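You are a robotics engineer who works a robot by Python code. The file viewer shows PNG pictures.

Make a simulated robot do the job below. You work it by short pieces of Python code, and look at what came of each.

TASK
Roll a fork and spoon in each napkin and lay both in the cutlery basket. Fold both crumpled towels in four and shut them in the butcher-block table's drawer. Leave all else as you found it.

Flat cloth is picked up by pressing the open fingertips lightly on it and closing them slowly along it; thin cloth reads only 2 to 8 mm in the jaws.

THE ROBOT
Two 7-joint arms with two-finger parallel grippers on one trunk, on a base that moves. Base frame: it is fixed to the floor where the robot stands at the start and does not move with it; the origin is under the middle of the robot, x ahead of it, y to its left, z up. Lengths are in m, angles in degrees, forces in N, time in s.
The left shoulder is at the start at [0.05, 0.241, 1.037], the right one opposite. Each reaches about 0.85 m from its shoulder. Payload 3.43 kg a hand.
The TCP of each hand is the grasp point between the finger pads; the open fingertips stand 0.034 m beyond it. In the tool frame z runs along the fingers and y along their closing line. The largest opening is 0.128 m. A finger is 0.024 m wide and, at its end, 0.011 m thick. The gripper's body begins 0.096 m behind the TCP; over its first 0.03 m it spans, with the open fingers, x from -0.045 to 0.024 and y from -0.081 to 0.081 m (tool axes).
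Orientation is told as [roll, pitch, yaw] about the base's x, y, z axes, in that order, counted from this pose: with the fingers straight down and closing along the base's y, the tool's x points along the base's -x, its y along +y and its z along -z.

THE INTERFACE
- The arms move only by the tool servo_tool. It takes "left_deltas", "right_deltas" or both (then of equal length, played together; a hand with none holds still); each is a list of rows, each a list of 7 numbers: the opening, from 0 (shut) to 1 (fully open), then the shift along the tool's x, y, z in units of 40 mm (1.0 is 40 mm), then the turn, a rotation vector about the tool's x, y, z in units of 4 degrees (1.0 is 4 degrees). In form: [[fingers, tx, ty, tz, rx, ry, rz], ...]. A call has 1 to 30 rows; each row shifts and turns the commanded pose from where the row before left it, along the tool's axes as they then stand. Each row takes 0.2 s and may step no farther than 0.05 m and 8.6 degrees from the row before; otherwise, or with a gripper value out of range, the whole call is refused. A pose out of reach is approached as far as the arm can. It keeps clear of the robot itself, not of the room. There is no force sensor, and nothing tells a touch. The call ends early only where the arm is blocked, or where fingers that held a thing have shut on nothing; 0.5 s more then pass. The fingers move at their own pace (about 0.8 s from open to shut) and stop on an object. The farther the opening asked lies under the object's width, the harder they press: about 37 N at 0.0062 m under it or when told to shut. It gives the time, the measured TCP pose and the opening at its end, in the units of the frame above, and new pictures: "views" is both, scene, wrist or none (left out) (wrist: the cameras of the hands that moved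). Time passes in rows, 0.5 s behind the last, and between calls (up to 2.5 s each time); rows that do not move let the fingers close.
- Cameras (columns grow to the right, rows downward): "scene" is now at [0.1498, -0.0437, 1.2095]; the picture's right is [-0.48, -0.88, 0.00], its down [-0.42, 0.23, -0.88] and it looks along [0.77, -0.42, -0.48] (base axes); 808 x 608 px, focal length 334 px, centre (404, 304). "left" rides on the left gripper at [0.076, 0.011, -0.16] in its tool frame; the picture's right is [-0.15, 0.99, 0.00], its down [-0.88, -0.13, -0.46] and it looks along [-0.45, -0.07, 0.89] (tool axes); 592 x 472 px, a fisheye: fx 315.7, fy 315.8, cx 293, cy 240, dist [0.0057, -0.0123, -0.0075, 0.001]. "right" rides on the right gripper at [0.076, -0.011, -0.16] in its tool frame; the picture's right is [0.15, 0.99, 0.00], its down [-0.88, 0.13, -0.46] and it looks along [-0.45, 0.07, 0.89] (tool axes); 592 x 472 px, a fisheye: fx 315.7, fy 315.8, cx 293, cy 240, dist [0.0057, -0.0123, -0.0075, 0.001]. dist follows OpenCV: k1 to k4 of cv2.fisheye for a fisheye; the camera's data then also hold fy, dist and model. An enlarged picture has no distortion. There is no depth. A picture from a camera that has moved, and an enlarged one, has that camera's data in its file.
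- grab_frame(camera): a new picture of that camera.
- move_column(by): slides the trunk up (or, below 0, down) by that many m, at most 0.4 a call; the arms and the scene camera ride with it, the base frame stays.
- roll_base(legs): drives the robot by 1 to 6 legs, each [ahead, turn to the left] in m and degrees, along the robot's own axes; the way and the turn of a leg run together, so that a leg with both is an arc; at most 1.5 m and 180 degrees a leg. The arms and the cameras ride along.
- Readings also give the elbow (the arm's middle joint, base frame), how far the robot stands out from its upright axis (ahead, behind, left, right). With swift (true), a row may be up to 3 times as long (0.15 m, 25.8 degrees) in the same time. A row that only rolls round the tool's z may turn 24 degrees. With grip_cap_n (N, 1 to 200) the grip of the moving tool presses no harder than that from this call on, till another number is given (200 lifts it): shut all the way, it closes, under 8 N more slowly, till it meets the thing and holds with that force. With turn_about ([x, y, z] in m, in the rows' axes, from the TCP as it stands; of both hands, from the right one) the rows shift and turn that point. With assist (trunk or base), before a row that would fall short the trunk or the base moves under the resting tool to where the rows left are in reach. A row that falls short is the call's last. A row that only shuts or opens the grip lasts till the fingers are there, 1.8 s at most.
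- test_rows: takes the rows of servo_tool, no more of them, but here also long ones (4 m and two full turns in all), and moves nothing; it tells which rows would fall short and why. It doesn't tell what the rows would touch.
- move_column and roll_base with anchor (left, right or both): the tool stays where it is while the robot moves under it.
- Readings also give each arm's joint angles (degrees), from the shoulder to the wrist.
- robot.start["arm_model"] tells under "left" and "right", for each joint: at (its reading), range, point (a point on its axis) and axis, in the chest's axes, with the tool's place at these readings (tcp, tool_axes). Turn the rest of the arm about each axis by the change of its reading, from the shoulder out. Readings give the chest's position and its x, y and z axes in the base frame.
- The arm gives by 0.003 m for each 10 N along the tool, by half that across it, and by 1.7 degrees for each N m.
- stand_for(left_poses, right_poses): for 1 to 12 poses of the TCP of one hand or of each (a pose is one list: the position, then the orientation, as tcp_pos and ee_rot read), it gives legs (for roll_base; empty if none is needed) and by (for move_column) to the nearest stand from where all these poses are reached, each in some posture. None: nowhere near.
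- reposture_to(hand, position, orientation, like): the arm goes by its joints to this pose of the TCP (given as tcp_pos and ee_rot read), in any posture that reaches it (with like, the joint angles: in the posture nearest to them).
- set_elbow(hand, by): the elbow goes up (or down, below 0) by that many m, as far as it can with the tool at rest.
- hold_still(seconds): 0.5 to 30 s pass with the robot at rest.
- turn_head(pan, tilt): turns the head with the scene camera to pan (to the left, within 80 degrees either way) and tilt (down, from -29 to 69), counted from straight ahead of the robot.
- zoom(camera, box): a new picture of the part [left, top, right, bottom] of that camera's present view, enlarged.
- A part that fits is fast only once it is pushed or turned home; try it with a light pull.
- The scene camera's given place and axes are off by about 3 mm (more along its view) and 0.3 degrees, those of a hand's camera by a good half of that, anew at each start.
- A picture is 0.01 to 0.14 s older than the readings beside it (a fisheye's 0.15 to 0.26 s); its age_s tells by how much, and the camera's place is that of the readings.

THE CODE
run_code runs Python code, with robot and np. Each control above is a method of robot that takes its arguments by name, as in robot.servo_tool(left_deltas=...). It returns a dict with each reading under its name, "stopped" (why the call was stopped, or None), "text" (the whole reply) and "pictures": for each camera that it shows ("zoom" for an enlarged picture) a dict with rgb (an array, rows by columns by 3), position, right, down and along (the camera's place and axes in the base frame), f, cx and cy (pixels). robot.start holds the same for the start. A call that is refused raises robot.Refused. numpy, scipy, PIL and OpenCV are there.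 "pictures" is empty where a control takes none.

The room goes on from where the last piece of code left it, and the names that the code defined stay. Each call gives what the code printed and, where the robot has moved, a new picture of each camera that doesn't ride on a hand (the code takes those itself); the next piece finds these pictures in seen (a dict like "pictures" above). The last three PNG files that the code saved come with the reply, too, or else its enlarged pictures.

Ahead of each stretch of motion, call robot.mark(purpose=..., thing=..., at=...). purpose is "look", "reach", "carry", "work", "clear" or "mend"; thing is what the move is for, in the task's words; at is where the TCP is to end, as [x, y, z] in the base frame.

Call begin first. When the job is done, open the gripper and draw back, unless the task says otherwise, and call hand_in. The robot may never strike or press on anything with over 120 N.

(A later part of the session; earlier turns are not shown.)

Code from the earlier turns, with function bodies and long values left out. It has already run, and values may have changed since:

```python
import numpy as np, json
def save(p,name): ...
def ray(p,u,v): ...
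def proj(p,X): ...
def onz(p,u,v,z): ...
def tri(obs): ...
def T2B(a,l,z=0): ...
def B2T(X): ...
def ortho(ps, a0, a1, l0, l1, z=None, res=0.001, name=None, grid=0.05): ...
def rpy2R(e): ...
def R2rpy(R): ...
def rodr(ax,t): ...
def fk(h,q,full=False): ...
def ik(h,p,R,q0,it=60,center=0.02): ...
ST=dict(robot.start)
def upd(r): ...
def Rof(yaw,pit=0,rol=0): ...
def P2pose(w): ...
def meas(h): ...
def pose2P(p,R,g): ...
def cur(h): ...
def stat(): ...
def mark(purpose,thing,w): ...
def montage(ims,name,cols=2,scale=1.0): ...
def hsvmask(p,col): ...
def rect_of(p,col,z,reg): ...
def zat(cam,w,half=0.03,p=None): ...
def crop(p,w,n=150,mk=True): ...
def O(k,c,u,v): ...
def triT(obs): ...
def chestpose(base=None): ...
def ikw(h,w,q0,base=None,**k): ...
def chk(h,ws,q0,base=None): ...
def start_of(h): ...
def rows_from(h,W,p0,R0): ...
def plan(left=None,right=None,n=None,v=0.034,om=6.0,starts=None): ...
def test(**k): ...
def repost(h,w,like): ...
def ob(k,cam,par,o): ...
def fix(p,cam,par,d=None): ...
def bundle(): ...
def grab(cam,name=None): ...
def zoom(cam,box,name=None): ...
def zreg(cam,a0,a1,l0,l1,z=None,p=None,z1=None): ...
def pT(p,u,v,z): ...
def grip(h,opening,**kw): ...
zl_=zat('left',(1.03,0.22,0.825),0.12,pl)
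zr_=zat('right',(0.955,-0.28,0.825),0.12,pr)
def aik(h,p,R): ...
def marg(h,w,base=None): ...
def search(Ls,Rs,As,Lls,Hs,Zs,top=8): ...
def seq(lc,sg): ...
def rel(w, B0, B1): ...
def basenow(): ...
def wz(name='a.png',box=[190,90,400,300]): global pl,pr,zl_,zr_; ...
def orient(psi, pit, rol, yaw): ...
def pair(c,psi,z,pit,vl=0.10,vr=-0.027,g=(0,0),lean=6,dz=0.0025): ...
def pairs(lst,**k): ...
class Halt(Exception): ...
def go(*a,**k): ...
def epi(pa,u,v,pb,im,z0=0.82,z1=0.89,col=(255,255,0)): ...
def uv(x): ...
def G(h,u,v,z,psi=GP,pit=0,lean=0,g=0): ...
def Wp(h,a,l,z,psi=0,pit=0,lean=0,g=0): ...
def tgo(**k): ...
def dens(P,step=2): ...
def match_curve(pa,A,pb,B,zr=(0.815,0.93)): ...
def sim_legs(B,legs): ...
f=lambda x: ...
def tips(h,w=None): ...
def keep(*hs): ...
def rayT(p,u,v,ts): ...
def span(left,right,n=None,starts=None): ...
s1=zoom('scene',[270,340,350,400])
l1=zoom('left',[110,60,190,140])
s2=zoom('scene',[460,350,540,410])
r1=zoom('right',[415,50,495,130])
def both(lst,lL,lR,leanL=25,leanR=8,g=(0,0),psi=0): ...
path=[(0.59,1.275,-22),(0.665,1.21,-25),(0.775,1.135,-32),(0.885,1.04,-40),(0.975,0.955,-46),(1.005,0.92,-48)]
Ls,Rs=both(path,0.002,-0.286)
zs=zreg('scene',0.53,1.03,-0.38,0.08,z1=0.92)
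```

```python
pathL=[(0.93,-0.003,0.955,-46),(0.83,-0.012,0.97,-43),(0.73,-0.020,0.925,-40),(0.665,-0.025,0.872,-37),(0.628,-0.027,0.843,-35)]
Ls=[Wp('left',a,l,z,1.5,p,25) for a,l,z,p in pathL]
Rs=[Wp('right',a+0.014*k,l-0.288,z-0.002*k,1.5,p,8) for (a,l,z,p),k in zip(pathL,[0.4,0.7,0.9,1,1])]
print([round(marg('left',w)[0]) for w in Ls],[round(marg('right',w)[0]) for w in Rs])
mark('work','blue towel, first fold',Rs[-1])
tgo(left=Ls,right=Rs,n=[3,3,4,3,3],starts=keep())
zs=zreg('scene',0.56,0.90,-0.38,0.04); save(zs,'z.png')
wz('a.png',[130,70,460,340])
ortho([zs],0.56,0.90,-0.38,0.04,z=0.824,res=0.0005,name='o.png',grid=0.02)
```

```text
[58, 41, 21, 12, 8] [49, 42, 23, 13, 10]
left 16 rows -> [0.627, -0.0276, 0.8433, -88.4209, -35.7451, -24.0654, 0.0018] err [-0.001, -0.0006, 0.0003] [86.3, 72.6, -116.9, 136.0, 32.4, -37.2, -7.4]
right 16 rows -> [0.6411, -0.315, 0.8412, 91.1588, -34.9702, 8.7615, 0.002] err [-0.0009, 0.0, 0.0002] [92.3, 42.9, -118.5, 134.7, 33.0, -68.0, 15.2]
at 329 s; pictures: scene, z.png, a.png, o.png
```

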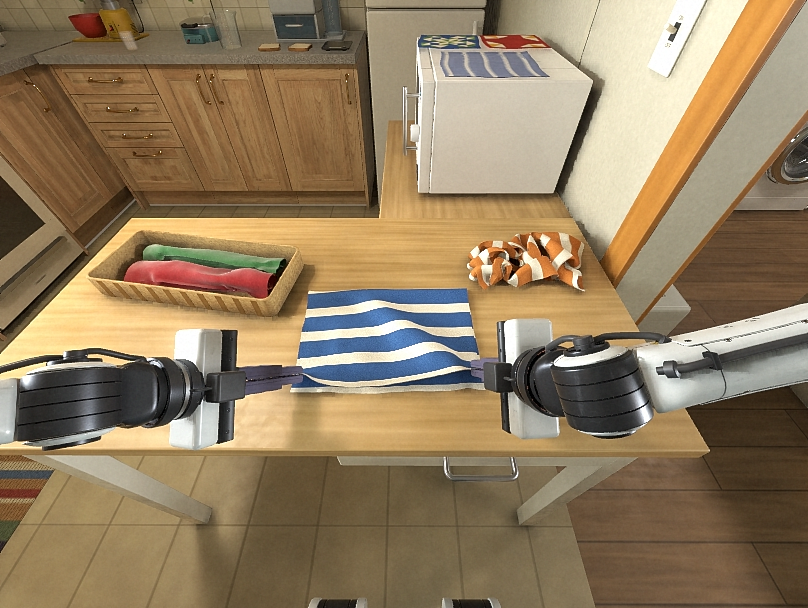

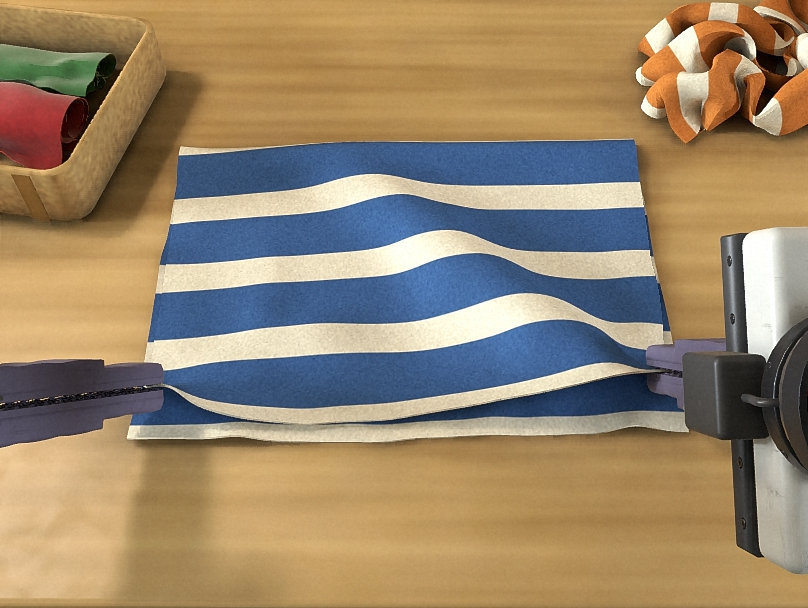

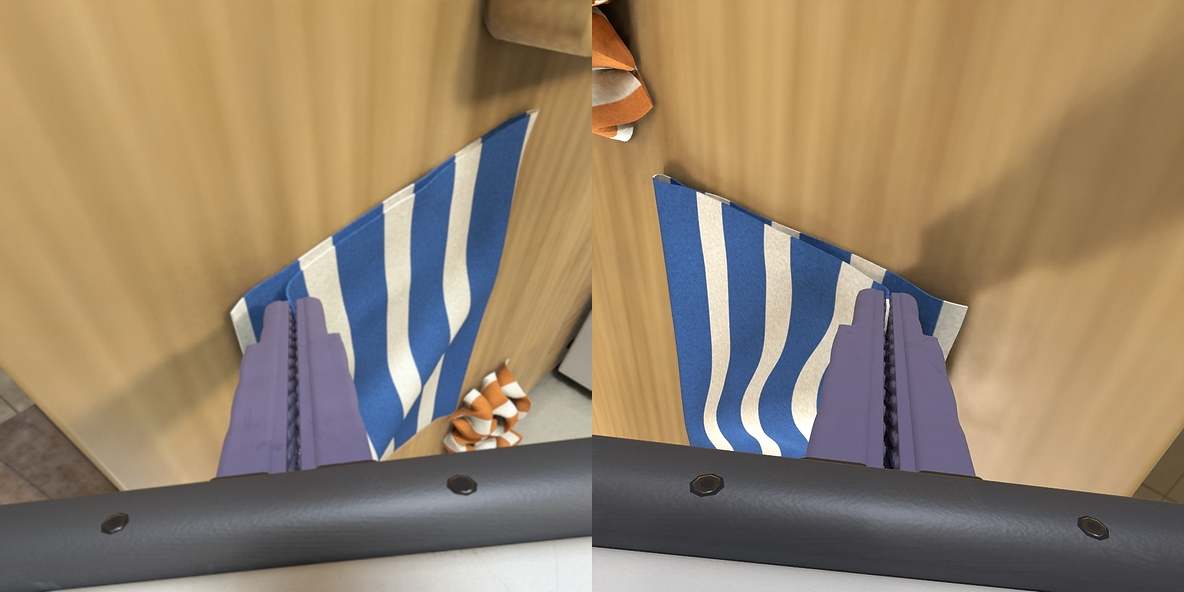

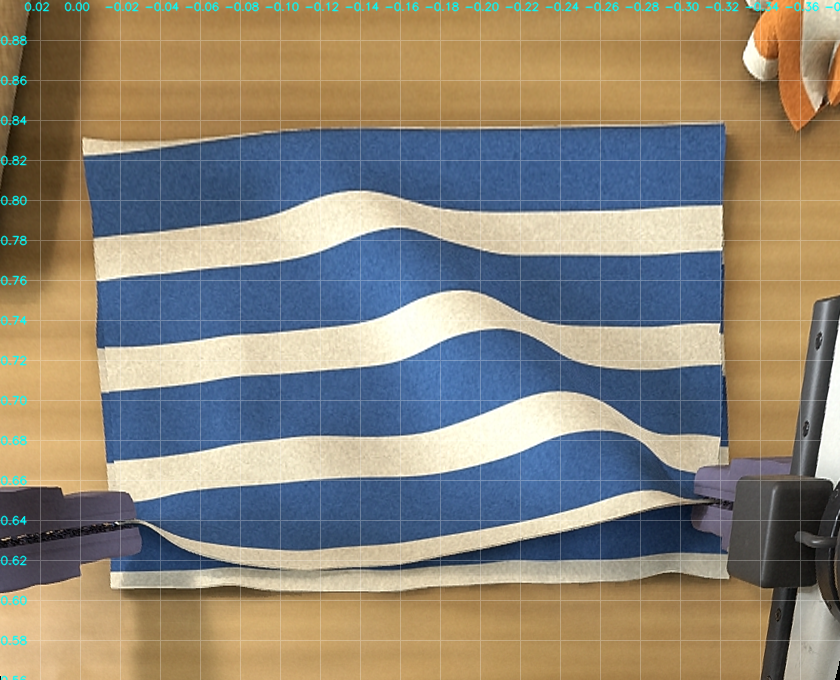

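```python
tgo(left=[Wp('left',0.626,-0.024,0.837,1.5,-35,25)],right=[Wp('right',0.637,-0.320,0.834,1.5,-35,8)],n=[3],starts=keep())
zs0=zreg('scene',0.56,0.90,-0.38,0.04)
mark('clear','blue towel',[0.60,-0.33,0.88])
go(left=[Wp('left',0.629,-0.024,0.840,1.5,-35,25,0.016)],right=[Wp('right',0.640,-0.320,0.837,1.5,-35,8,0.016)],n=[3],starts=keep())
Ls=[Wp('left',0.606,-0.012,0.843,1.5,-30,25,0.018),Wp('left',0.595,0.0,0.88,1.5,-20,20,0.02)]
Rs=[Wp('right',0.612,-0.326,0.840,1.5,-30,8,0.018),Wp('right',0.60,-0.338,0.88,1.5,-20,8,0.02)]
tgo(left=Ls,right=Rs,n=[3,3],starts=keep())
zs=zreg('scene',0.56,0.90,-0.38,0.04); montage([zs0['rgb'],zs['rgb']],'a.png',2)
ortho([zs],0.56,0.90,-0.38,0.04,z=0.824,res=0.0005,name='o.png',grid=0.02)
```

```text
left 3 rows -> [0.6253, -0.0245, 0.8371, -88.5099, -35.7088, -24.1238, 0.0018] err [-0.0007, -0.0005, 0.0001] [85.1, 73.1, -117.1, 135.5, 30.8, -36.3, -7.1]
right 3 rows -> [0.6366, -0.3195, 0.834, 91.2417, -34.9575, 8.8188, 0.002] err [-0.0004, 0.0005, -0.0] [91.1, 43.8, -119.4, 135.2, 30.9, -67.8, 15.5]
left 3 rows -> [0.6284, -0.0246, 0.84, -88.5099, -35.7088, -24.1238, 0.0158] err [-0.0006, -0.0006, 0.0] [85.9, 72.9, -117.0, 135.3, 32.3, -36.3, -7.9]
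right 3 rows -> [0.6394, -0.3197, 0.8371, 91.1588, -34.9702, 8.7615, 0.0158] err [-0.0006, 0.0003, 0.0001] [91.7, 43.9, -119.1, 135.0, 31.7, -67.6, 15.1]
left 6 rows -> [0.5944, -0.0006, 0.8807, -88.4707, -20.7154, -19.6536, 0.0187] err [-0.0006, -0.0006, 0.0007] [102.2, 75.2, -115.5, 136.8, 72.3, -51.5, -26.2]
right 6 rows -> [0.5993, -0.3374, 0.8801, 91.3287, -19.9213, 8.5758, 0.0189] err [-0.0007, 0.0006, 0.0001] [105.2, 49.4, -115.4, 136.1, 66.1, -64.2, -0.1]
at 333 s; pictures: scene, a.png, o.png
```

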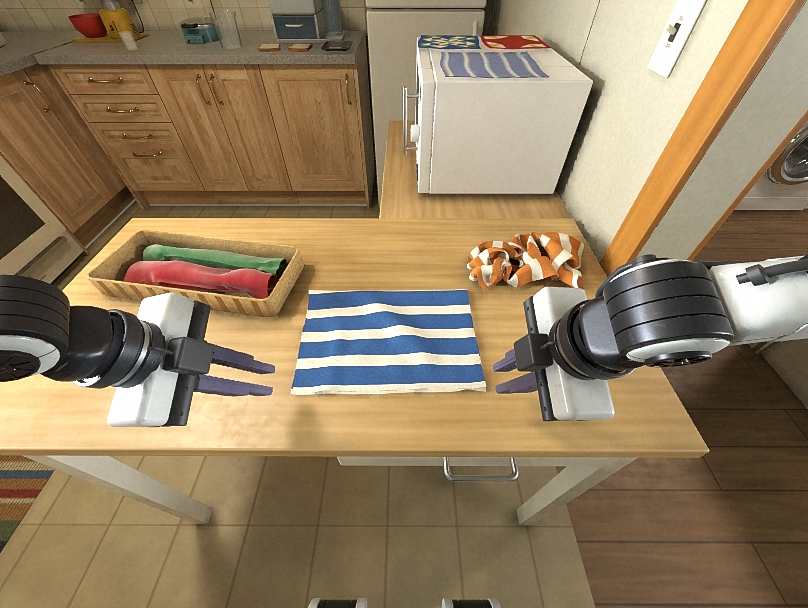

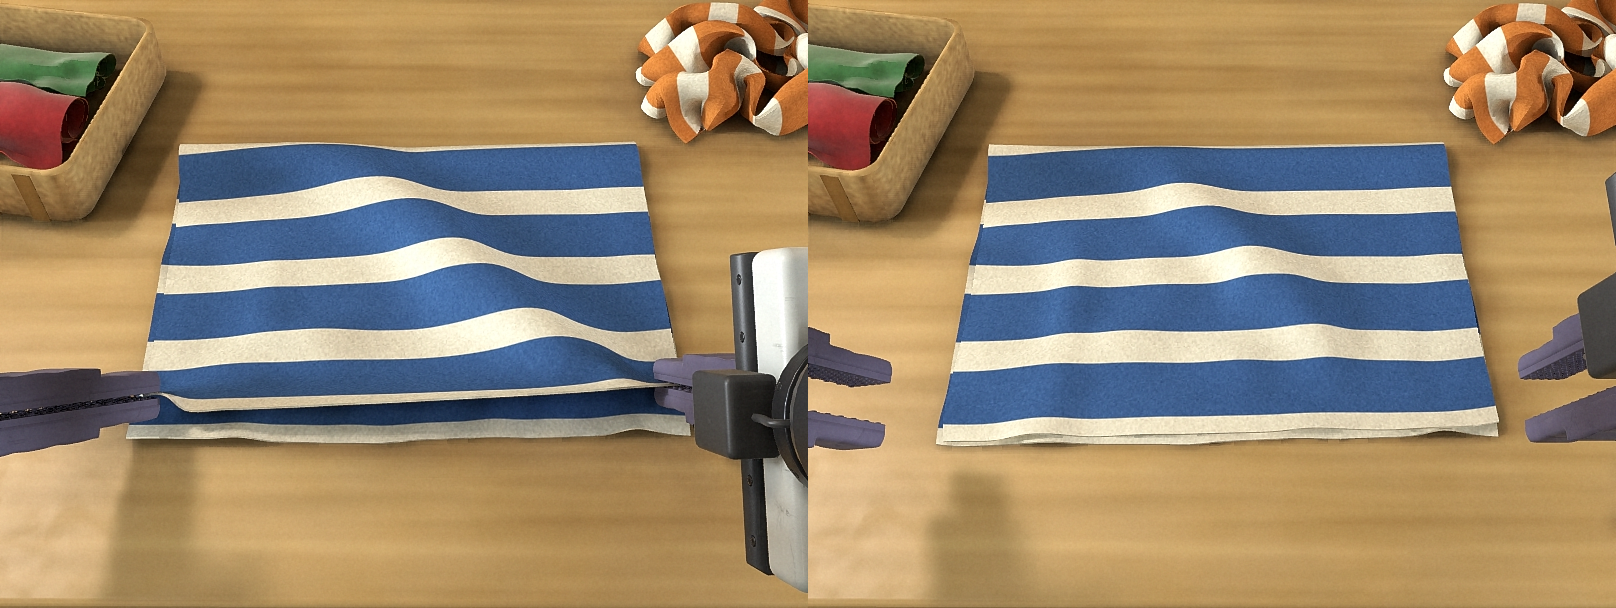

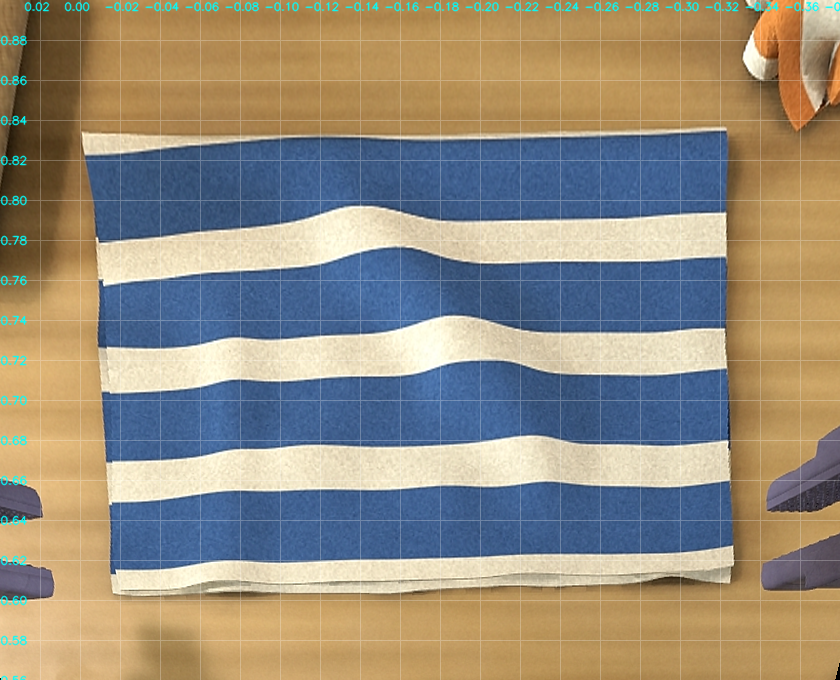

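```python
def Hl(h,a,l,z,cam,tl=0,ta=0,g=0,dpsi=0):
    # closing along l. cam='far'|'near'; tl: wrist toward +l; ta: wrist toward robot
    sg=1 if h=='left' else -1
    psi=(-90*sg) if cam=='far' else (90*sg)
    pit=tl if psi>0 else -tl
    lean=-ta if cam=='far' else ta
    return Wp(h,a,l,z,psi+dpsi,pit,lean,g)
res=[]
for far in ('left','right'):
    near='right' if far=='left' else 'left'
    for dirn in (1,-1):
        l0,l1=(-0.312,-0.024) if dirn==1 else (-0.02,-0.308)
        for camn in ('far','near'):
            for ta in (0,12):
                F=[Hl(far,0.812,l0,0.822,'far',0,ta),Hl(far,0.812,(l0+l1)/2,0.93,'far',12*dirn,ta),Hl(far,0.812,l1,0.84,'far',25*dirn,ta)]
                N=[Hl(near,0.627,l0,0.822,camn,0,0),Hl(near,0.627,(l0+l1)/2,0.93,camn,12*dirn,0),Hl(near,0.627,l1,0.84,camn,25*dirn,0)]
                for a0 in (0.24,0.28,0.32):
                    for hd in (-20,-10,0,10,20,30):
                        B=(a0,-0.199,hd,1.168)
                        ms=[marg(far,w,B)[0] for w in F]
                        if min(ms)<-5: continue
                        ms+=[marg(near,w,B)[0] for w in N]
                        res.append((round(min(ms),1),far,dirn,camn,ta,a0,hd,np.round(ms).tolist()))
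res.sort(key=lambda x:-x[0])
for r_ in res[:12]: print(r_)
print()
for r_ in [x for x in res if x[2]==1][:10]: print(r_)
```

```text
(np.float64(-2.2), 'left', 1, 'far', 12, 0.28, 0, [11.0, 46.0, 34.0, 22.0, 21.0, -2.0])
(np.float64(-2.2), 'left', 1, 'near', 12, 0.28, 0, [11.0, 46.0, 34.0, 22.0, 21.0, -2.0])
(np.float64(-7.8), 'left', 1, 'far', 0, 0.32, -10, [26.0, 43.0, 32.0, 23.0, 11.0, -8.0])
(np.float64(-7.8), 'left', 1, 'far', 12, 0.32, -10, [28.0, 32.0, 29.0, 23.0, 11.0, -8.0])
(np.float64(-7.8), 'left', 1, 'near', 0, 0.32, -10, [26.0, 43.0, 32.0, 23.0, 11.0, -8.0])
(np.float64(-7.8), 'left', 1, 'near', 12, 0.32, -10, [28.0, 32.0, 29.0, 23.0, 11.0, -8.0])
(np.float64(-10.6), 'right', 1, 'far', 12, 0.32, 20, [22.0, 31.0, 0.0, -11.0, 21.0, 28.0])
(np.float64(-10.6), 'right', 1, 'near', 12, 0.32, 20, [22.0, 31.0, 0.0, -11.0, 21.0, 28.0])
(np.float64(-12.8), 'right', -1, 'far', 0, 0.32, 0, [-3.0, 36.0, 38.0, 10.0, 20.0, -13.0])
(np.float64(-12.8), 'right', -1, 'near', 0, 0.32, 0, [-3.0, 36.0, 38.0, 10.0, 20.0, -13.0])
(np.float64(-13.4), 'right', 1, 'far', 12, 0.28, 20, [31.0, 31.0, -0.0, -13.0, 31.0, 36.0])
(np.float64(-13.4), 'right', 1, 'near', 12, 0.28, 20, [31.0, 31.0, -0.0, -13.0, 31.0, 37.0])

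(np.float64(-2.2), 'left', 1, 'far', 12, 0.28, 0, [11.0, 46.0, 34.0, 22.0, 21.0, -2.0])
(np.float64(-2.2), 'left', 1, 'near', 12, 0.28, 0, [11.0, 46.0, 34.0, 22.0, 21.0, -2.0])
(np.float64(-7.8), 'left', 1, 'far', 0, 0.32, -10, [26.0, 43.0, 32.0, 23.0, 11.0, -8.0])
(np.float64(-7.8), 'left', 1, 'far', 12, 0.32, -10, [28.0, 32.0, 29.0, 23.0, 11.0, -8.0])
(np.float64(-7.8), 'left', 1, 'near', 0, 0.32, -10, [26.0, 43.0, 32.0, 23.0, 11.0, -8.0])
(np.float64(-7.8), 'left', 1, 'near', 12, 0.32, -10, [28.0, 32.0, 29.0, 23.0, 11.0, -8.0])
(np.float64(-10.6), 'right', 1, 'far', 12, 0.32, 20, [22.0, 31.0, 0.0, -11.0, 21.0, 28.0])
(np.float64(-10.6), 'right', 1, 'near', 12, 0.32, 20, [22.0, 31.0, 0.0, -11.0, 21.0, 28.0])
(np.float64(-13.4), 'right', 1, 'far', 12, 0.28, 20, [31.0, 31.0, -0.0, -13.0, 31.0, 36.0])
(np.float64(-13.4), 'right', 1, 'near', 12, 0.28, 20, [31.0, 31.0, -0.0, -13.0, 31.0, 37.0])
at 333 s; pictures: none, as the robot has not moved
```

```python
res=[]
l0,l1=-0.31,-0.026
for tle in (12,18):
    F=[Hl('left',0.810,l0,0.822,'far',3,10),Hl('left',0.81,l1,0.84,'far',tle,10)]
    N=[Hl('right',0.630,l0,0.822,'far',-3,0),Hl('right',0.63,l1,0.84,'far',tle,0)]
    for a0 in (0.26,0.28,0.30,0.32):
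        for hd in (-5,0,5,10):
            for z in (1.08,1.168,1.22):
                B=(a0,-0.199,hd,z)
                ms=[marg('left',w,B)[0] for w in F]+[marg('right',w,B)[0] for w in N]
                res.append((round(min(ms),1),tle,B,np.round(ms).tolist()))
res.sort(key=lambda x:-x[0])
for r_ in res[:8]: print(r_)
for r_ in [x for x in res if x[1]==18][:6]: print(r_)
print(marg('right',N[1],(0.28,-0.199,0,1.168)),marg('left',F[0],(0.28,-0.199,0,1.168)))
```

```text
(np.float64(-1.3), 12, (0.32, -0.199, 10, 1.08), [-1.0, 44.0, 3.0, 3.0])
(np.float64(-2.2), 12, (0.32, -0.199, 10, 1.168), [-2.0, 45.0, 6.0, 3.0])
(np.float64(-4.2), 12, (0.32, -0.199, 10, 1.22), [-4.0, 44.0, 10.0, 2.0])
(np.float64(-5.0), 12, (0.3, -0.199, 10, 1.08), [-5.0, 41.0, 7.0, 3.0])
(np.float64(-5.3), 18, (0.3, -0.199, 10, 1.08), [-5.0, 38.0, 7.0, -5.0])
(np.float64(-5.7), 18, (0.32, -0.199, 10, 1.08), [-1.0, 41.0, 3.0, -6.0])
(np.float64(-5.9), 12, (0.3, -0.199, 5, 1.08), [7.0, 44.0, 11.0, -6.0])
(np.float64(-5.9), 18, (0.32, -0.199, 10, 1.168), [-2.0, 40.0, 6.0, -6.0])
(np.float64(-5.3), 18, (0.3, -0.199, 10, 1.08), [-5.0, 38.0, 7.0, -5.0])
(np.float64(-5.7), 18, (0.32, -0.199, 10, 1.08), [-1.0, 41.0, 3.0, -6.0])
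(np.float64(-5.9), 18, (0.32, -0.199, 10, 1.168), [-2.0, 40.0, 6.0, -6.0])
(np.float64(-6.3), 18, (0.3, -0.199, 10, 1.168), [-6.0, 37.0, 9.0, -6.0])
(np.float64(-6.6), 18, (0.32, -0.199, 10, 1.22), [-4.0, 39.0, 10.0, -7.0])
(np.float64(-7.3), 18, (0.26, -0.199, -5, 1.22), [18.0, 38.0, 34.0, -7.0])
(np.float64(-25.71430549284782), array([  77.38546204,  -38.07467178,  -91.13049528,   40.98227056,
         75.10802729, -104.59073823, -100.87015322])) (np.float64(13.426919756517362), array([  80.13268818,   -9.57308024,  -91.11232794,   56.89109199,
         73.35151053,  -78.57179396, -111.65770937]))
at 333 s; pictures: none, as the robot has not moved
```

```python
def m2(h,w,B):
    m,q=marg(h,w,B); return -99 if q is None else round(m)
for a0 in (0.27,0.29,0.31):
    for ta in (0,8):
        print(a0,ta,'start',[(hd,m2('left',Hl('left',0.810,l0,0.822,'far',-3,ta),(a0,-0.199,hd,1.168)),m2('right',Hl('right',0.630,l0,0.822,'far',-3,0),(a0,-0.199,hd,1.168))) for hd in (-15,-10,-5,0)])
    print(a0,'end',[(hd,m2('left',Hl('left',0.810,l1,0.84,'far',25,8),(a0,-0.199,hd,1.168)),m2('right',Hl('right',0.630,l1,0.84,'far',25,0),(a0,-0.199,hd,1.168))) for hd in (15,20,25,30)])
print(marg('left',Hl('left',0.810,l0,0.822,'far',-3,0),(0.29,-0.199,-8,1.168)), marg('right',Hl('right',0.630,l0,0.822,'far',-3,0),(0.29,-0.199,-8,1.168)),marg('right',Hl('right',0.630,l0,0.822,'near',-3,0),(0.29,-0.199,-8,1.168)))
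print(marg('left',Hl('left',0.810,l1,0.84,'far',25,8),(0.29,-0.199,22,1.168)), marg('right',Hl('right',0.630,l1,0.84,'far',25,0),(0.29,-0.199,22,1.168)),marg('right',Hl('right',0.630,l1,0.84,'near',25,0),(0.29,-0.199,22,1.168)))
```

```text
0.27 0 start [(-15, 27, 38), (-10, 18, 33), (-5, 4, 29), (0, -99, 24)]
0.27 8 start [(-15, 30, 38), (-10, 22, 33), (-5, 13, 29), (0, 0, 24)]
0.27 end [(15, 20, -7), (20, 16, 5), (25, 11, 13), (30, 4, 19)]
0.29 0 start [(-15, 29, 34), (-10, 20, 29), (-5, 11, 25), (0, -6, 20)]
0.29 8 start [(-15, 31, 34), (-10, 24, 29), (-5, 16, 25), (0, 5, 20)]
0.29 end [(15, 24, -6), (20, 20, 4), (25, 15, 13), (30, 10, 18)]
0.31 0 start [(-15, 30, 29), (-10, 22, 25), (-5, 14, 20), (0, 1, 16)]
0.31 8 start [(-15, 32, 29), (-10, 25, 25), (-5, 17, 20), (0, 9, 16)]
0.31 end [(15, 27, -6), (20, 23, 4), (25, 19, 12), (30, 14, 17)]
(np.float64(16.721456629990406), array([  80.2230854 ,   -6.27854337,  -88.39696821,   50.1984415 ,
         79.53137532,  -88.54868833, -115.26182261])) (np.float64(27.2753587637783), array([ 103.22002494,   22.81648165, -118.98451966,  116.72464124,
         91.14904355,  -60.48392826,  -97.59318592])) (np.float64(27.2753587637783), array([ 103.22002494,   22.81648165, -118.98451966,  116.72464124,
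         91.14904355,  -60.48392826,   82.40681408]))
(np.float64(18.044816197608384), array([  73.44953597,   14.32304216,  -77.49295367,   65.33403935,
         90.94100733,  -72.24364748, -153.9551838 ])) (np.float64(8.37643175861696), array([  82.80762303,  -13.81368427,  -97.36550461,   63.88048699,
         90.73463603, -106.47573731,  -79.24279868])) (np.float64(8.376431758616976), array([  82.80762303,  -13.81368427,  -97.36550461,   63.88048699,
         90.73463603, -106.47573731,  100.75720132]))
at 333 s; pictures: none, as the robot has not moved
```

```python
wL=Hl('left',0.811,-0.3155,0.848,'far',-5,0,0.036,dpsi=1); wR=Hl('right',0.631,-0.318,0.848,'near',-5,0,0.036,dpsi=1)
mark('reach','blue towel, right edge',wL)
r=upd(robot.roll_base(legs=[[0.10,-8]])); stat()
cl,cr=cur('left'),cur('right')
Ls=[Wp('left',0.79,-0.16,0.90,-50,-6,6,0.03),wL]; Rs=[Wp('right',0.645,-0.36,0.885,-48,-6,2,0.03),wR]
print(wL,wR)
tgo(left=Ls,right=Rs,starts=keep())
wz('a.png',[170,80,420,310])
```

```text
left [0.7172, -0.063, 0.8802, -96.4966, -17.7467, -22.256, 0.0187] [102.2, 75.3, -115.5, 136.8, 72.4, -51.5, -26.4]
right [0.676, -0.3985, 0.8798, 83.9012, -20.8479, 5.7262, 0.0189] [105.2, 49.5, -115.4, 136.1, 65.9, -64.3, -0.1]
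base [ 0.299 -0.206] -7.9 chest z 1.1694 t 334.4 out [0.42, 0.28, 0.6, 0.53]
[0.811, -0.3155, 0.848, np.float64(-178.99618094258443), np.float64(0.0874841538453459), np.float64(4.99923653720729), 0.036] [0.631, -0.318, 0.848, np.float64(1.0038190574155543), np.float64(0.08748415384534788), np.float64(4.99923653720729), 0.036]
stale left
stale right
left 17 rows -> [0.8105, -0.3158, 0.8483, -178.7954, 0.3049, 4.9947, 0.0358] err [-0.0005, -0.0003, 0.0003] [92.3, -8.4, -107.1, 52.2, 101.0, -82.5, -111.9]
right 17 rows -> [0.6313, -0.3185, 0.8479, 0.9034, -0.0213, 5.001, 0.0369] err [0.0003, -0.0005, -0.0001] [96.2, 30.4, -107.2, 121.2, 87.9, -70.2, 81.5]
at 339 s; pictures: scene, a.png
```

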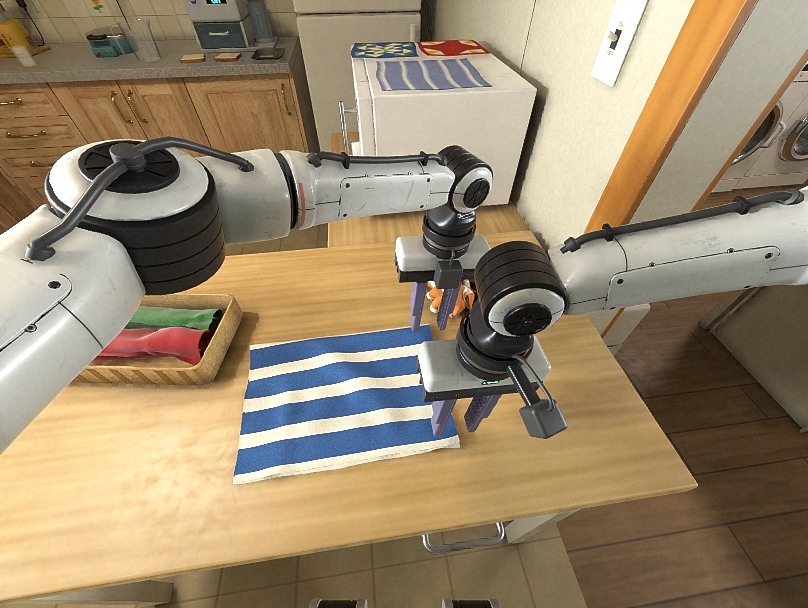

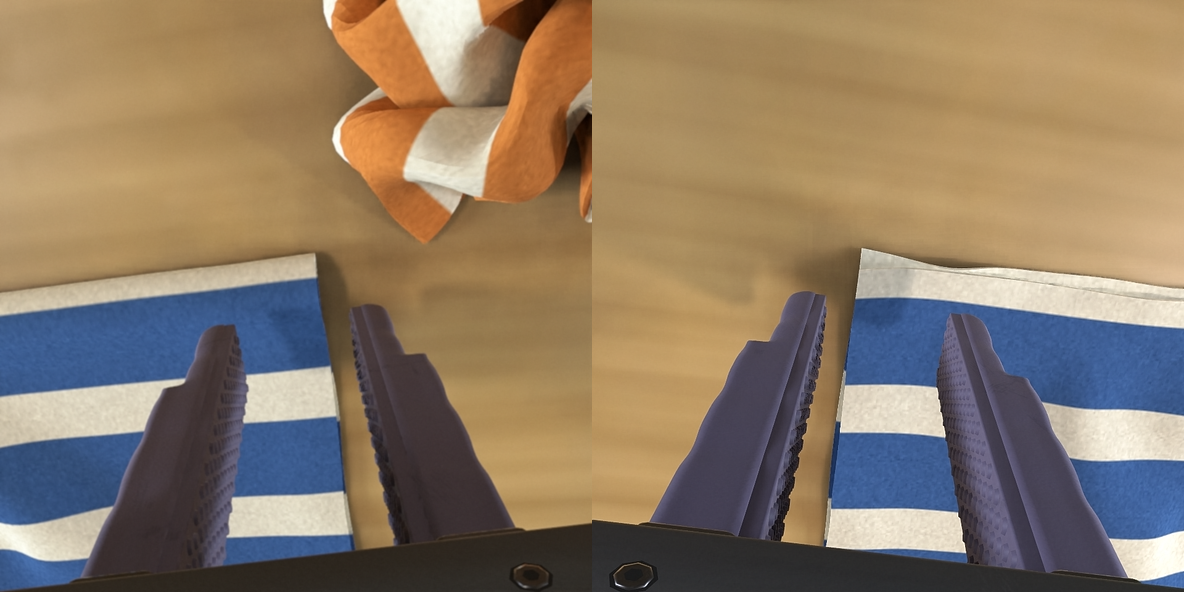

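```python
print('far corner',pT(zl_,315,253,0.826),'edge',pT(zl_,332,366,0.824),'near corner',pT(zr_,269,248,0.825),'edge',pT(zr_,255,366,0.824))
def pinchL(aL,eL,aR,eR,sg=1,camR='near',dpsi=0):
    # edge pinch, closing along l; e = edge place; sg=+1: cloth lies toward +l
    A=lambda c,z,t,g:([Hl('left',aL,eL+sg*c,z,'far',-sg*t,0,g,dpsi)],[Hl('right',aR,eR+sg*c,z,camR,-sg*t,0,g,dpsi)])
    a=A(0.007,0.8212,5,0.036); go(left=a[0],right=a[1],n=[3],starts=keep())
    b=A(0.012,0.8203,5,0.018); c=A(0.017,0.8198,4,0.0)
    go(left=b[0]+c[0],right=b[1]+c[1],n=[4,4],starts=keep()); grip(['left','right'],0)
pinchL(0.811,-0.3225,0.631,-0.325,1,'near',1)
wz('a.png',[170,80,420,310])
```

```text
far corner [ 0.8376 -0.3219  0.826 ] edge [ 0.7946 -0.3234  0.824 ] near corner [ 0.6087 -0.3264  0.825 ] edge [ 0.6521 -0.325   0.824 ]
left 3 rows -> [0.8116, -0.3155, 0.8226, -178.7954, 0.205, 4.9968, 0.0356] err [0.0006, -0.0, 0.0014] [89.2, -9.0, -107.8, 50.3, 99.1, -80.6, -112.5]
right 3 rows -> [0.6311, -0.3181, 0.8227, 1.0037, -0.0143, 4.901, 0.0369] err [0.0001, -0.0001, 0.0015] [93.2, 29.6, -109.2, 120.0, 84.1, -68.5, 81.9]
left 8 rows -> [0.8113, -0.3077, 0.8258, -178.7974, -0.0203, 3.8013, 0.007] err [0.0003, -0.0022, 0.006] [91.4, -6.2, -109.9, 55.1, 101.6, -78.0, -111.5]
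right 8 rows -> [0.6324, -0.3087, 0.8246, 0.7018, -0.1498, 4.1021, 0.0065] err [0.0014, -0.0007, 0.0048] [94.0, 26.8, -109.2, 118.8, 85.0, -68.9, 83.5]
grip [0.007, 0.0065]
at 342 s; pictures: scene, a.png
```

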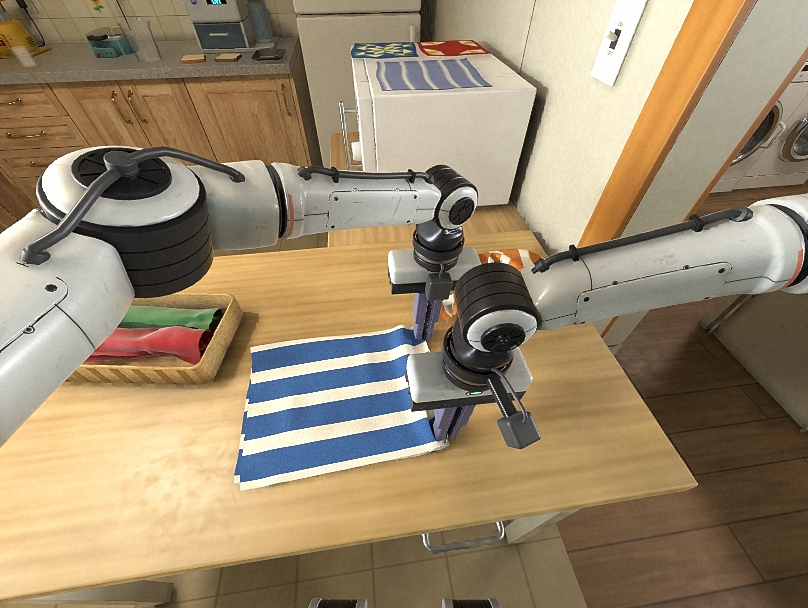

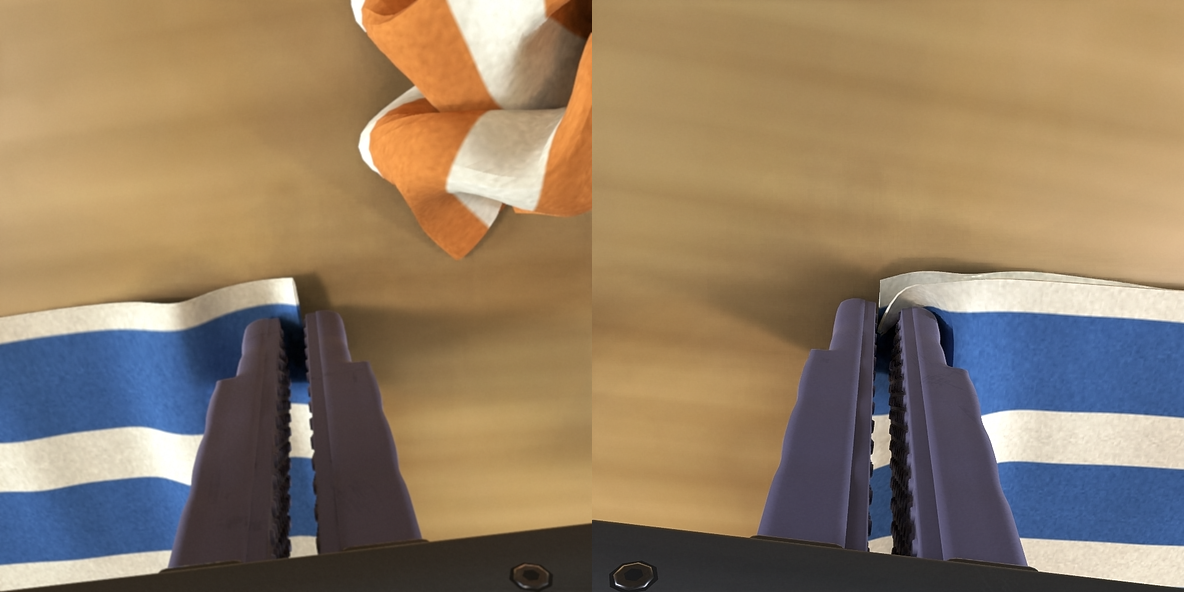

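```python
zs=zreg('scene',0.57,0.87,-0.36,0.03); save(zs,'z.png')
ortho([zs],0.56,0.90,-0.38,0.04,z=0.824,res=0.0005,name='o.png',grid=0.02)
a1=zoom('left',[255,165,335,245]); a2=zoom('right',[255,165,335,245]); a3=zat('scene',(0.63,-0.31,0.83),0.03); a4=zat('scene',(0.81,-0.31,0.83),0.03)
montage([a4['rgb'],a1['rgb'],a3['rgb'],a2['rgb']],'a.png',2)
```

```text
at 342 s; pictures: z.png, o.png, a.png
```

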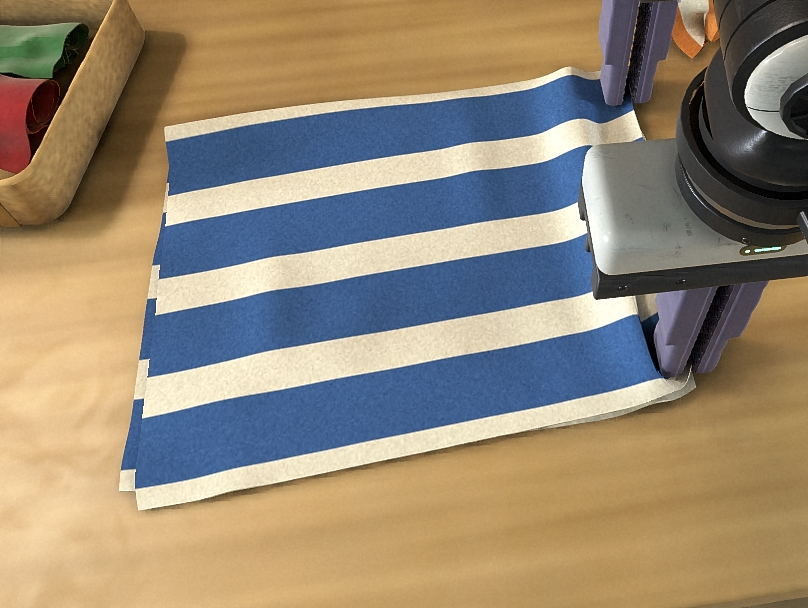

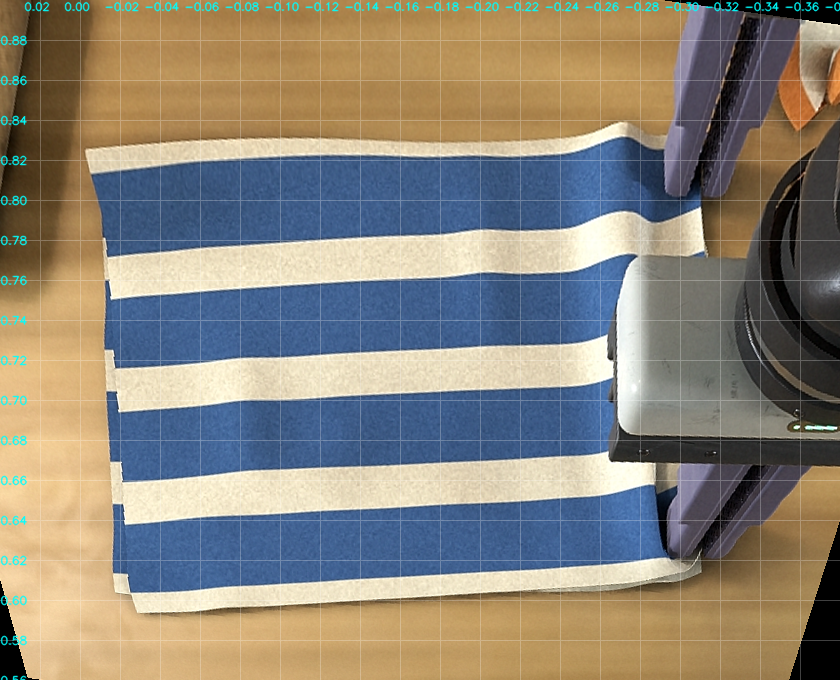

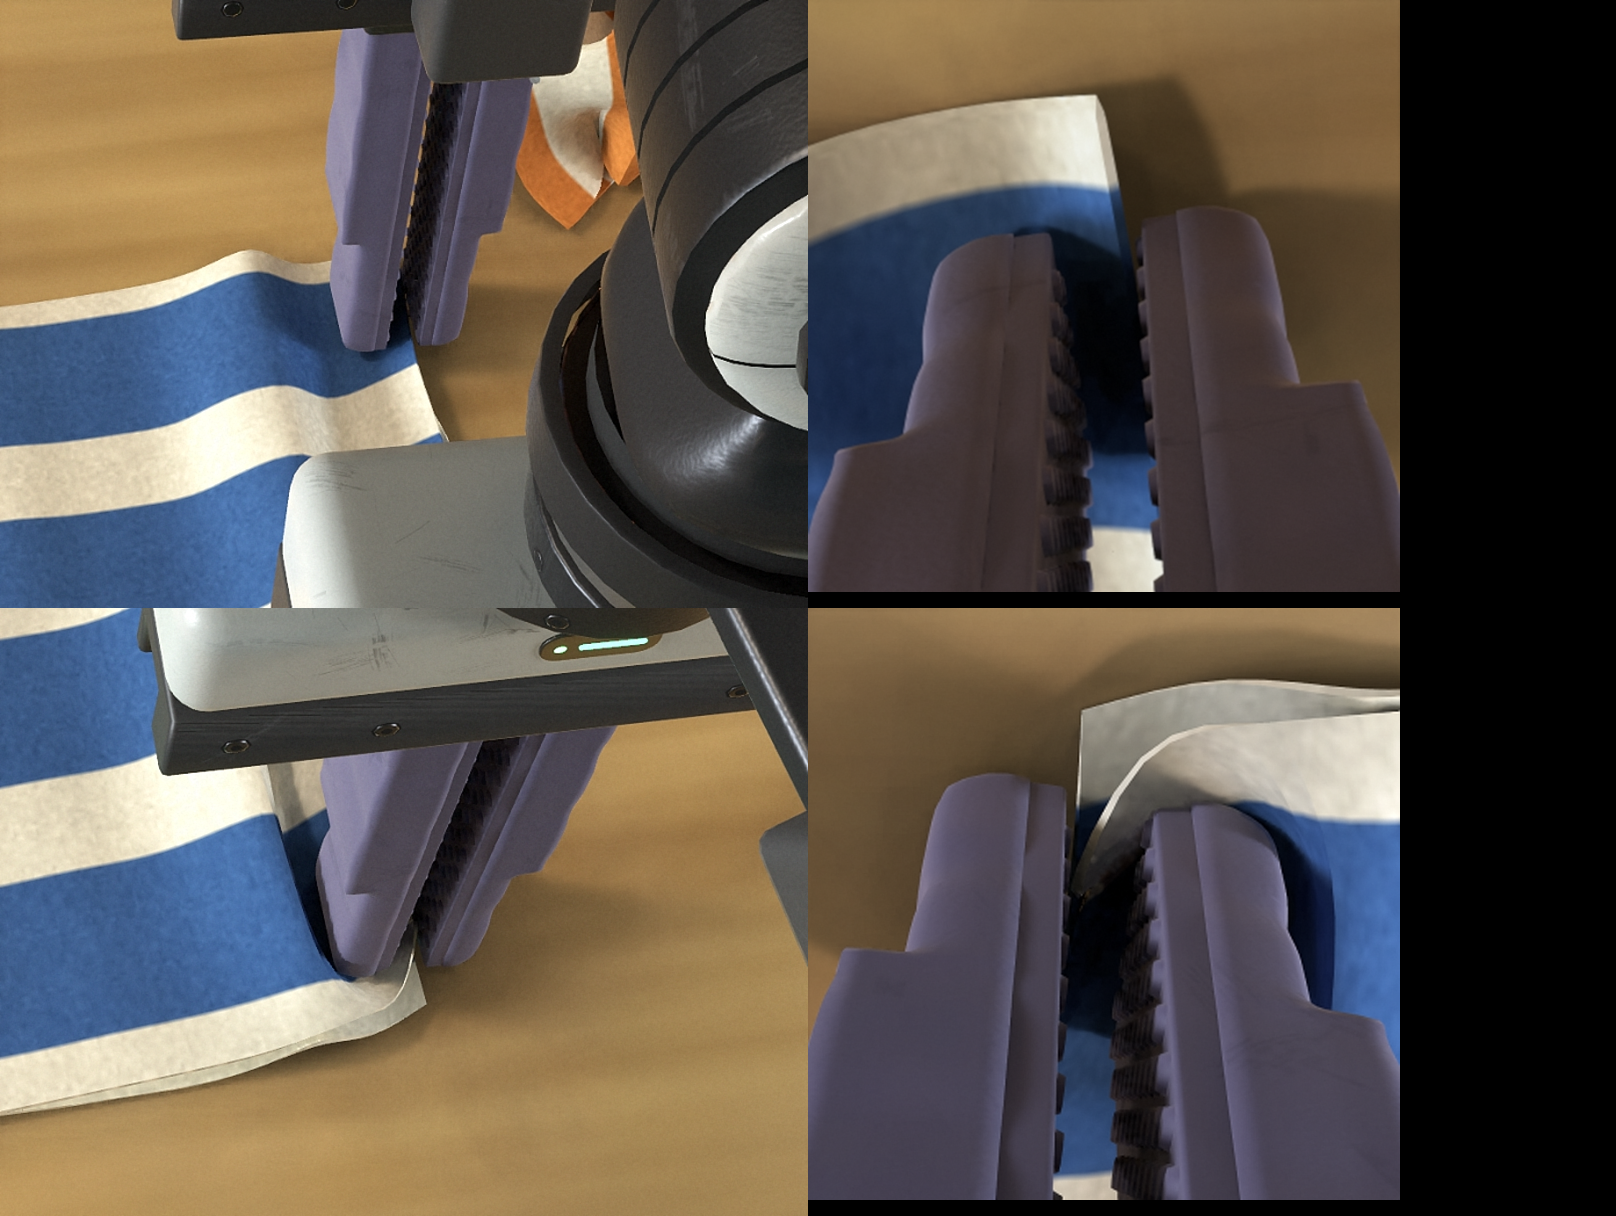

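```python
mark('mend','blue towel, right edge',[0.811,-0.30,0.845])
go(left=[Hl('left',0.811,-0.313,0.828,'far',-5,0,0.018,1),Hl('left',0.811,-0.304,0.845,'far',-3,0,0.056,1)],
   right=[Hl('right',0.631,-0.315,0.828,'near',-5,0,0.018,1),Hl('right',0.632,-0.305,0.845,'near',-3,0,0.056,1)],n=[2,3],starts=keep())
wz('a.png',[150,70,440,320])
zs=zreg('scene',0.57,0.87,-0.36,0.03)
ortho([zs],0.56,0.90,-0.38,0.04,z=0.824,res=0.0005,name='o.png',grid=0.02)
```

```text
left 5 rows -> [0.8113, -0.304, 0.8461, -179.1988, -0.0553, 3.2011, 0.0563] err [0.0003, 0.0, 0.0011] [93.6, -4.0, -108.2, 58.5, 101.7, -79.2, -110.7]
right 5 rows -> [0.632, -0.3051, 0.8451, 1.2019, -0.2328, 3.2056, 0.0556] err [0.0, -0.0001, 0.0001] [96.3, 25.9, -107.2, 119.5, 87.8, -71.5, 84.1]
at 344 s; pictures: scene, a.png, o.png
```

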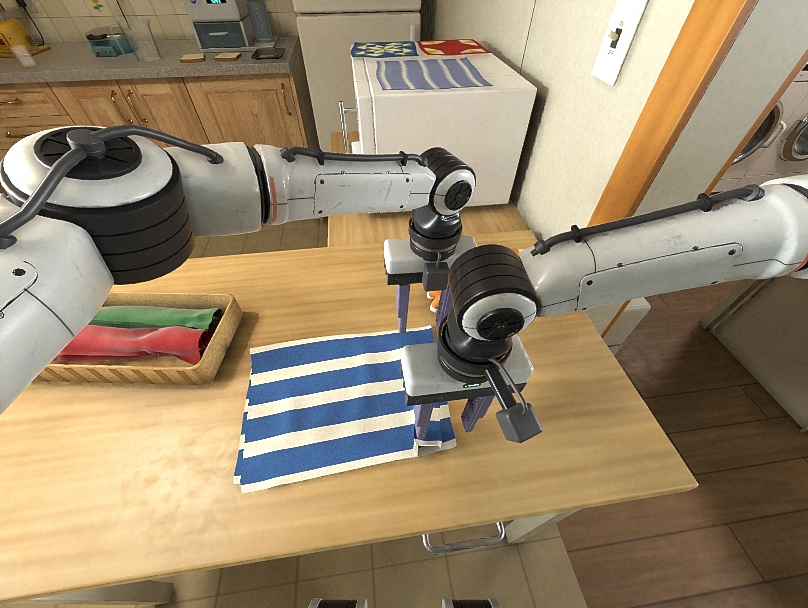

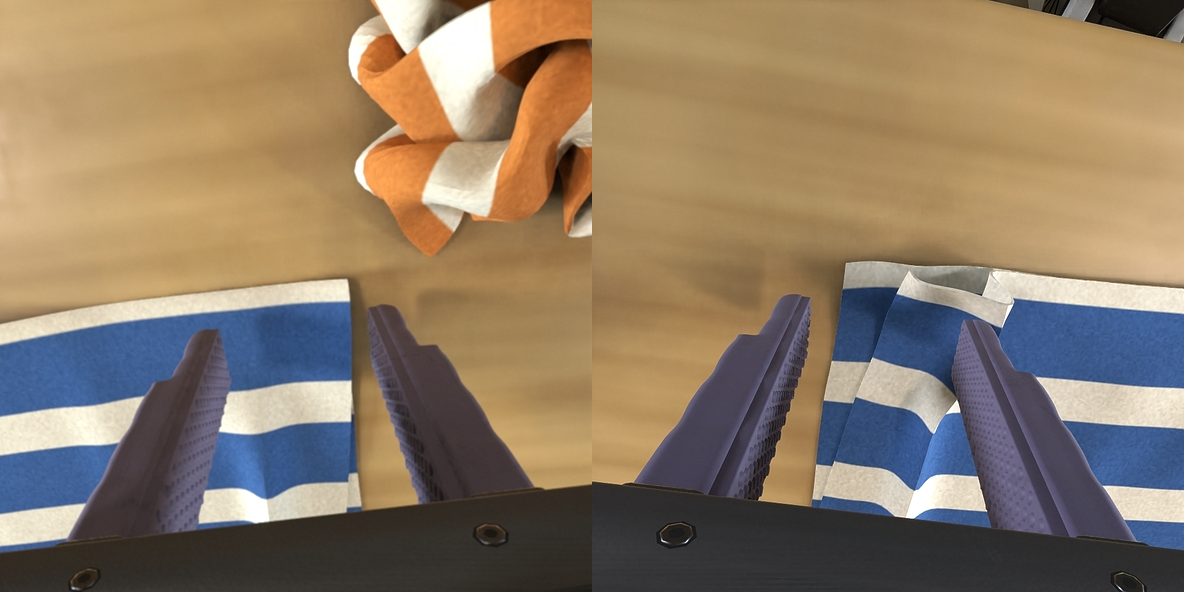

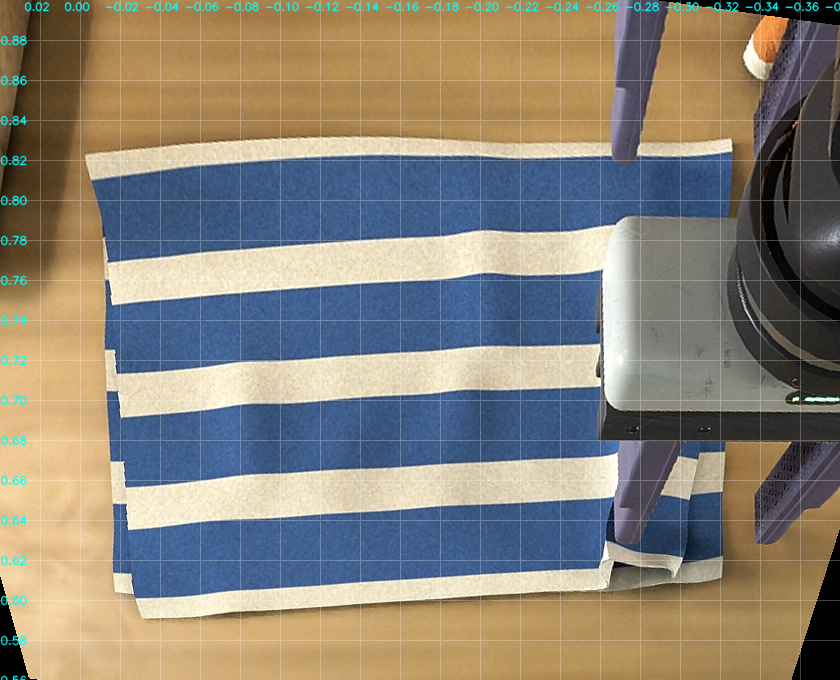

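```python
a3=zat('scene',(0.615,-0.28,0.83),0.045); a2=zoom('right',[255,160,375,280]); montage([a3['rgb'],a2['rgb']],'a.png',2)
```

```text
at 344 s; pictures: a.png
```

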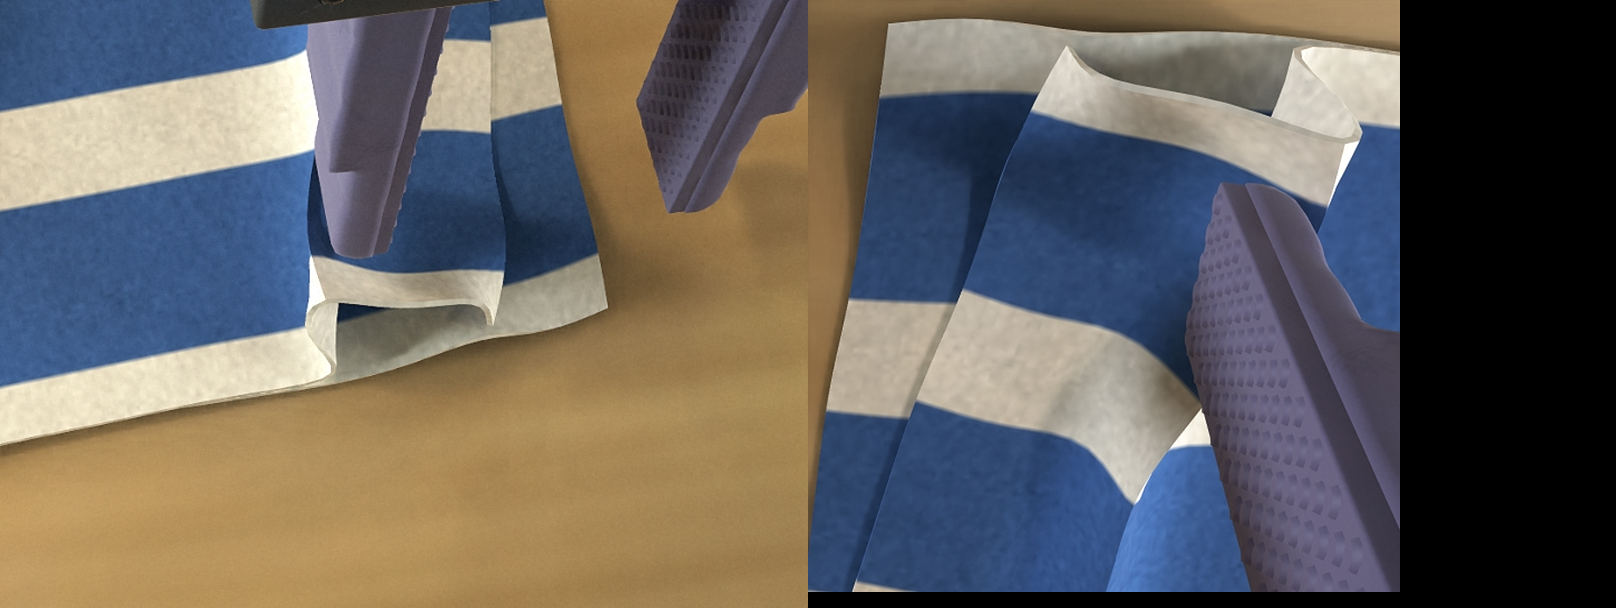

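```python
print('corner',triT([(a3,490,323),(a2,259,46)])); print('apex',triT([(a3,309,325),(a2,553,132)])); print('foot',triT([(a3,333,372),(a2,490,50)]))
print('bottom corner',triT([(a3,607,307),(a2,81,24)])); print('selvage in',triT([(a3,503,271),(a2,226,109)])); print('stripe',triT([(a3,492,132),(a2,155,290)]))
print(tips('right'))
```

```text
corner ([0.6101, -0.2962, 0.8265], [0.0006, 0.0006])
apex ([0.6092, -0.2586, 0.8463], [0.0006, 0.0006])
foot ([0.6054, -0.2635, 0.8263], [0.0004, 0.0004])
bottom corner ([0.6121, -0.3213, 0.8207], [0.0004, 0.0004])
selvage in ([0.618, -0.3, 0.832], [0.0005, 0.0005])
stripe ([0.6495, -0.3049, 0.8249], [0.0002, 0.0002])
{(1, 1): [0.6195, -0.2776, 0.8465], (1, -1): [0.6435, -0.2771, 0.8467], (-1, 1): [0.6206, -0.3331, 0.8434], (-1, -1): [0.6446, -0.3326, 0.8436]}
at 344 s; pictures: none, as the robot has not moved
```

```python
R_=lambda l,z,g,t=0,a=0.630: Hl('right',a,l,z,'near',t,0,g,1)
mark('mend','blue towel, pleat',R_(-0.27,0.824,0.04))
go(right=[R_(-0.296,0.860,0.05,-2),R_(-0.269,0.856,0.041),R_(-0.268,0.8238,0.041)],n=[2,2,4],starts=keep('right'))
a2=zoom('right',[200,130,400,300])
go(right=[R_(-0.2725,0.8238,0.077)],n=[6],starts=keep('right'))
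a3=zoom('right',[200,130,400,300])
go(right=[R_(-0.274,0.835,0.077),R_(-0.305,0.846,0.058,-2)],n=[2,3],starts=keep('right'))
a4=zoom('right',[200,130,400,300]); montage([a2['rgb'],a3['rgb'],a4['rgb']],'a.png',3)
zs=zreg('scene',0.57,0.87,-0.36,0.03)
ortho([zs],0.56,0.90,-0.38,0.04,z=0.824,res=0.0005,name='o.png',grid=0.02)
```

```text
right 8 rows -> [0.6299, -0.2679, 0.8241, 1.1, 0.198, -0.1038, 0.0407] err [-0.0001, 0.0001, 0.0003] [94.2, 15.0, -108.5, 113.3, 87.0, -72.5, 89.2]
right 6 rows -> [0.6305, -0.2722, 0.8243, 1.0, 0.1, -0.0017, 0.0767] err [0.0005, 0.0003, 0.0005] [94.3, 15.9, -108.6, 113.7, 86.9, -72.4, 88.8]
right 5 rows -> [0.6304, -0.3044, 0.8461, 1.0005, -0.2668, 1.9049, 0.0576] err [0.0004, 0.0006, 0.0001] [96.6, 24.6, -107.2, 119.3, 88.0, -72.6, 85.3]
at 350 s; pictures: scene, a.png, o.png
```

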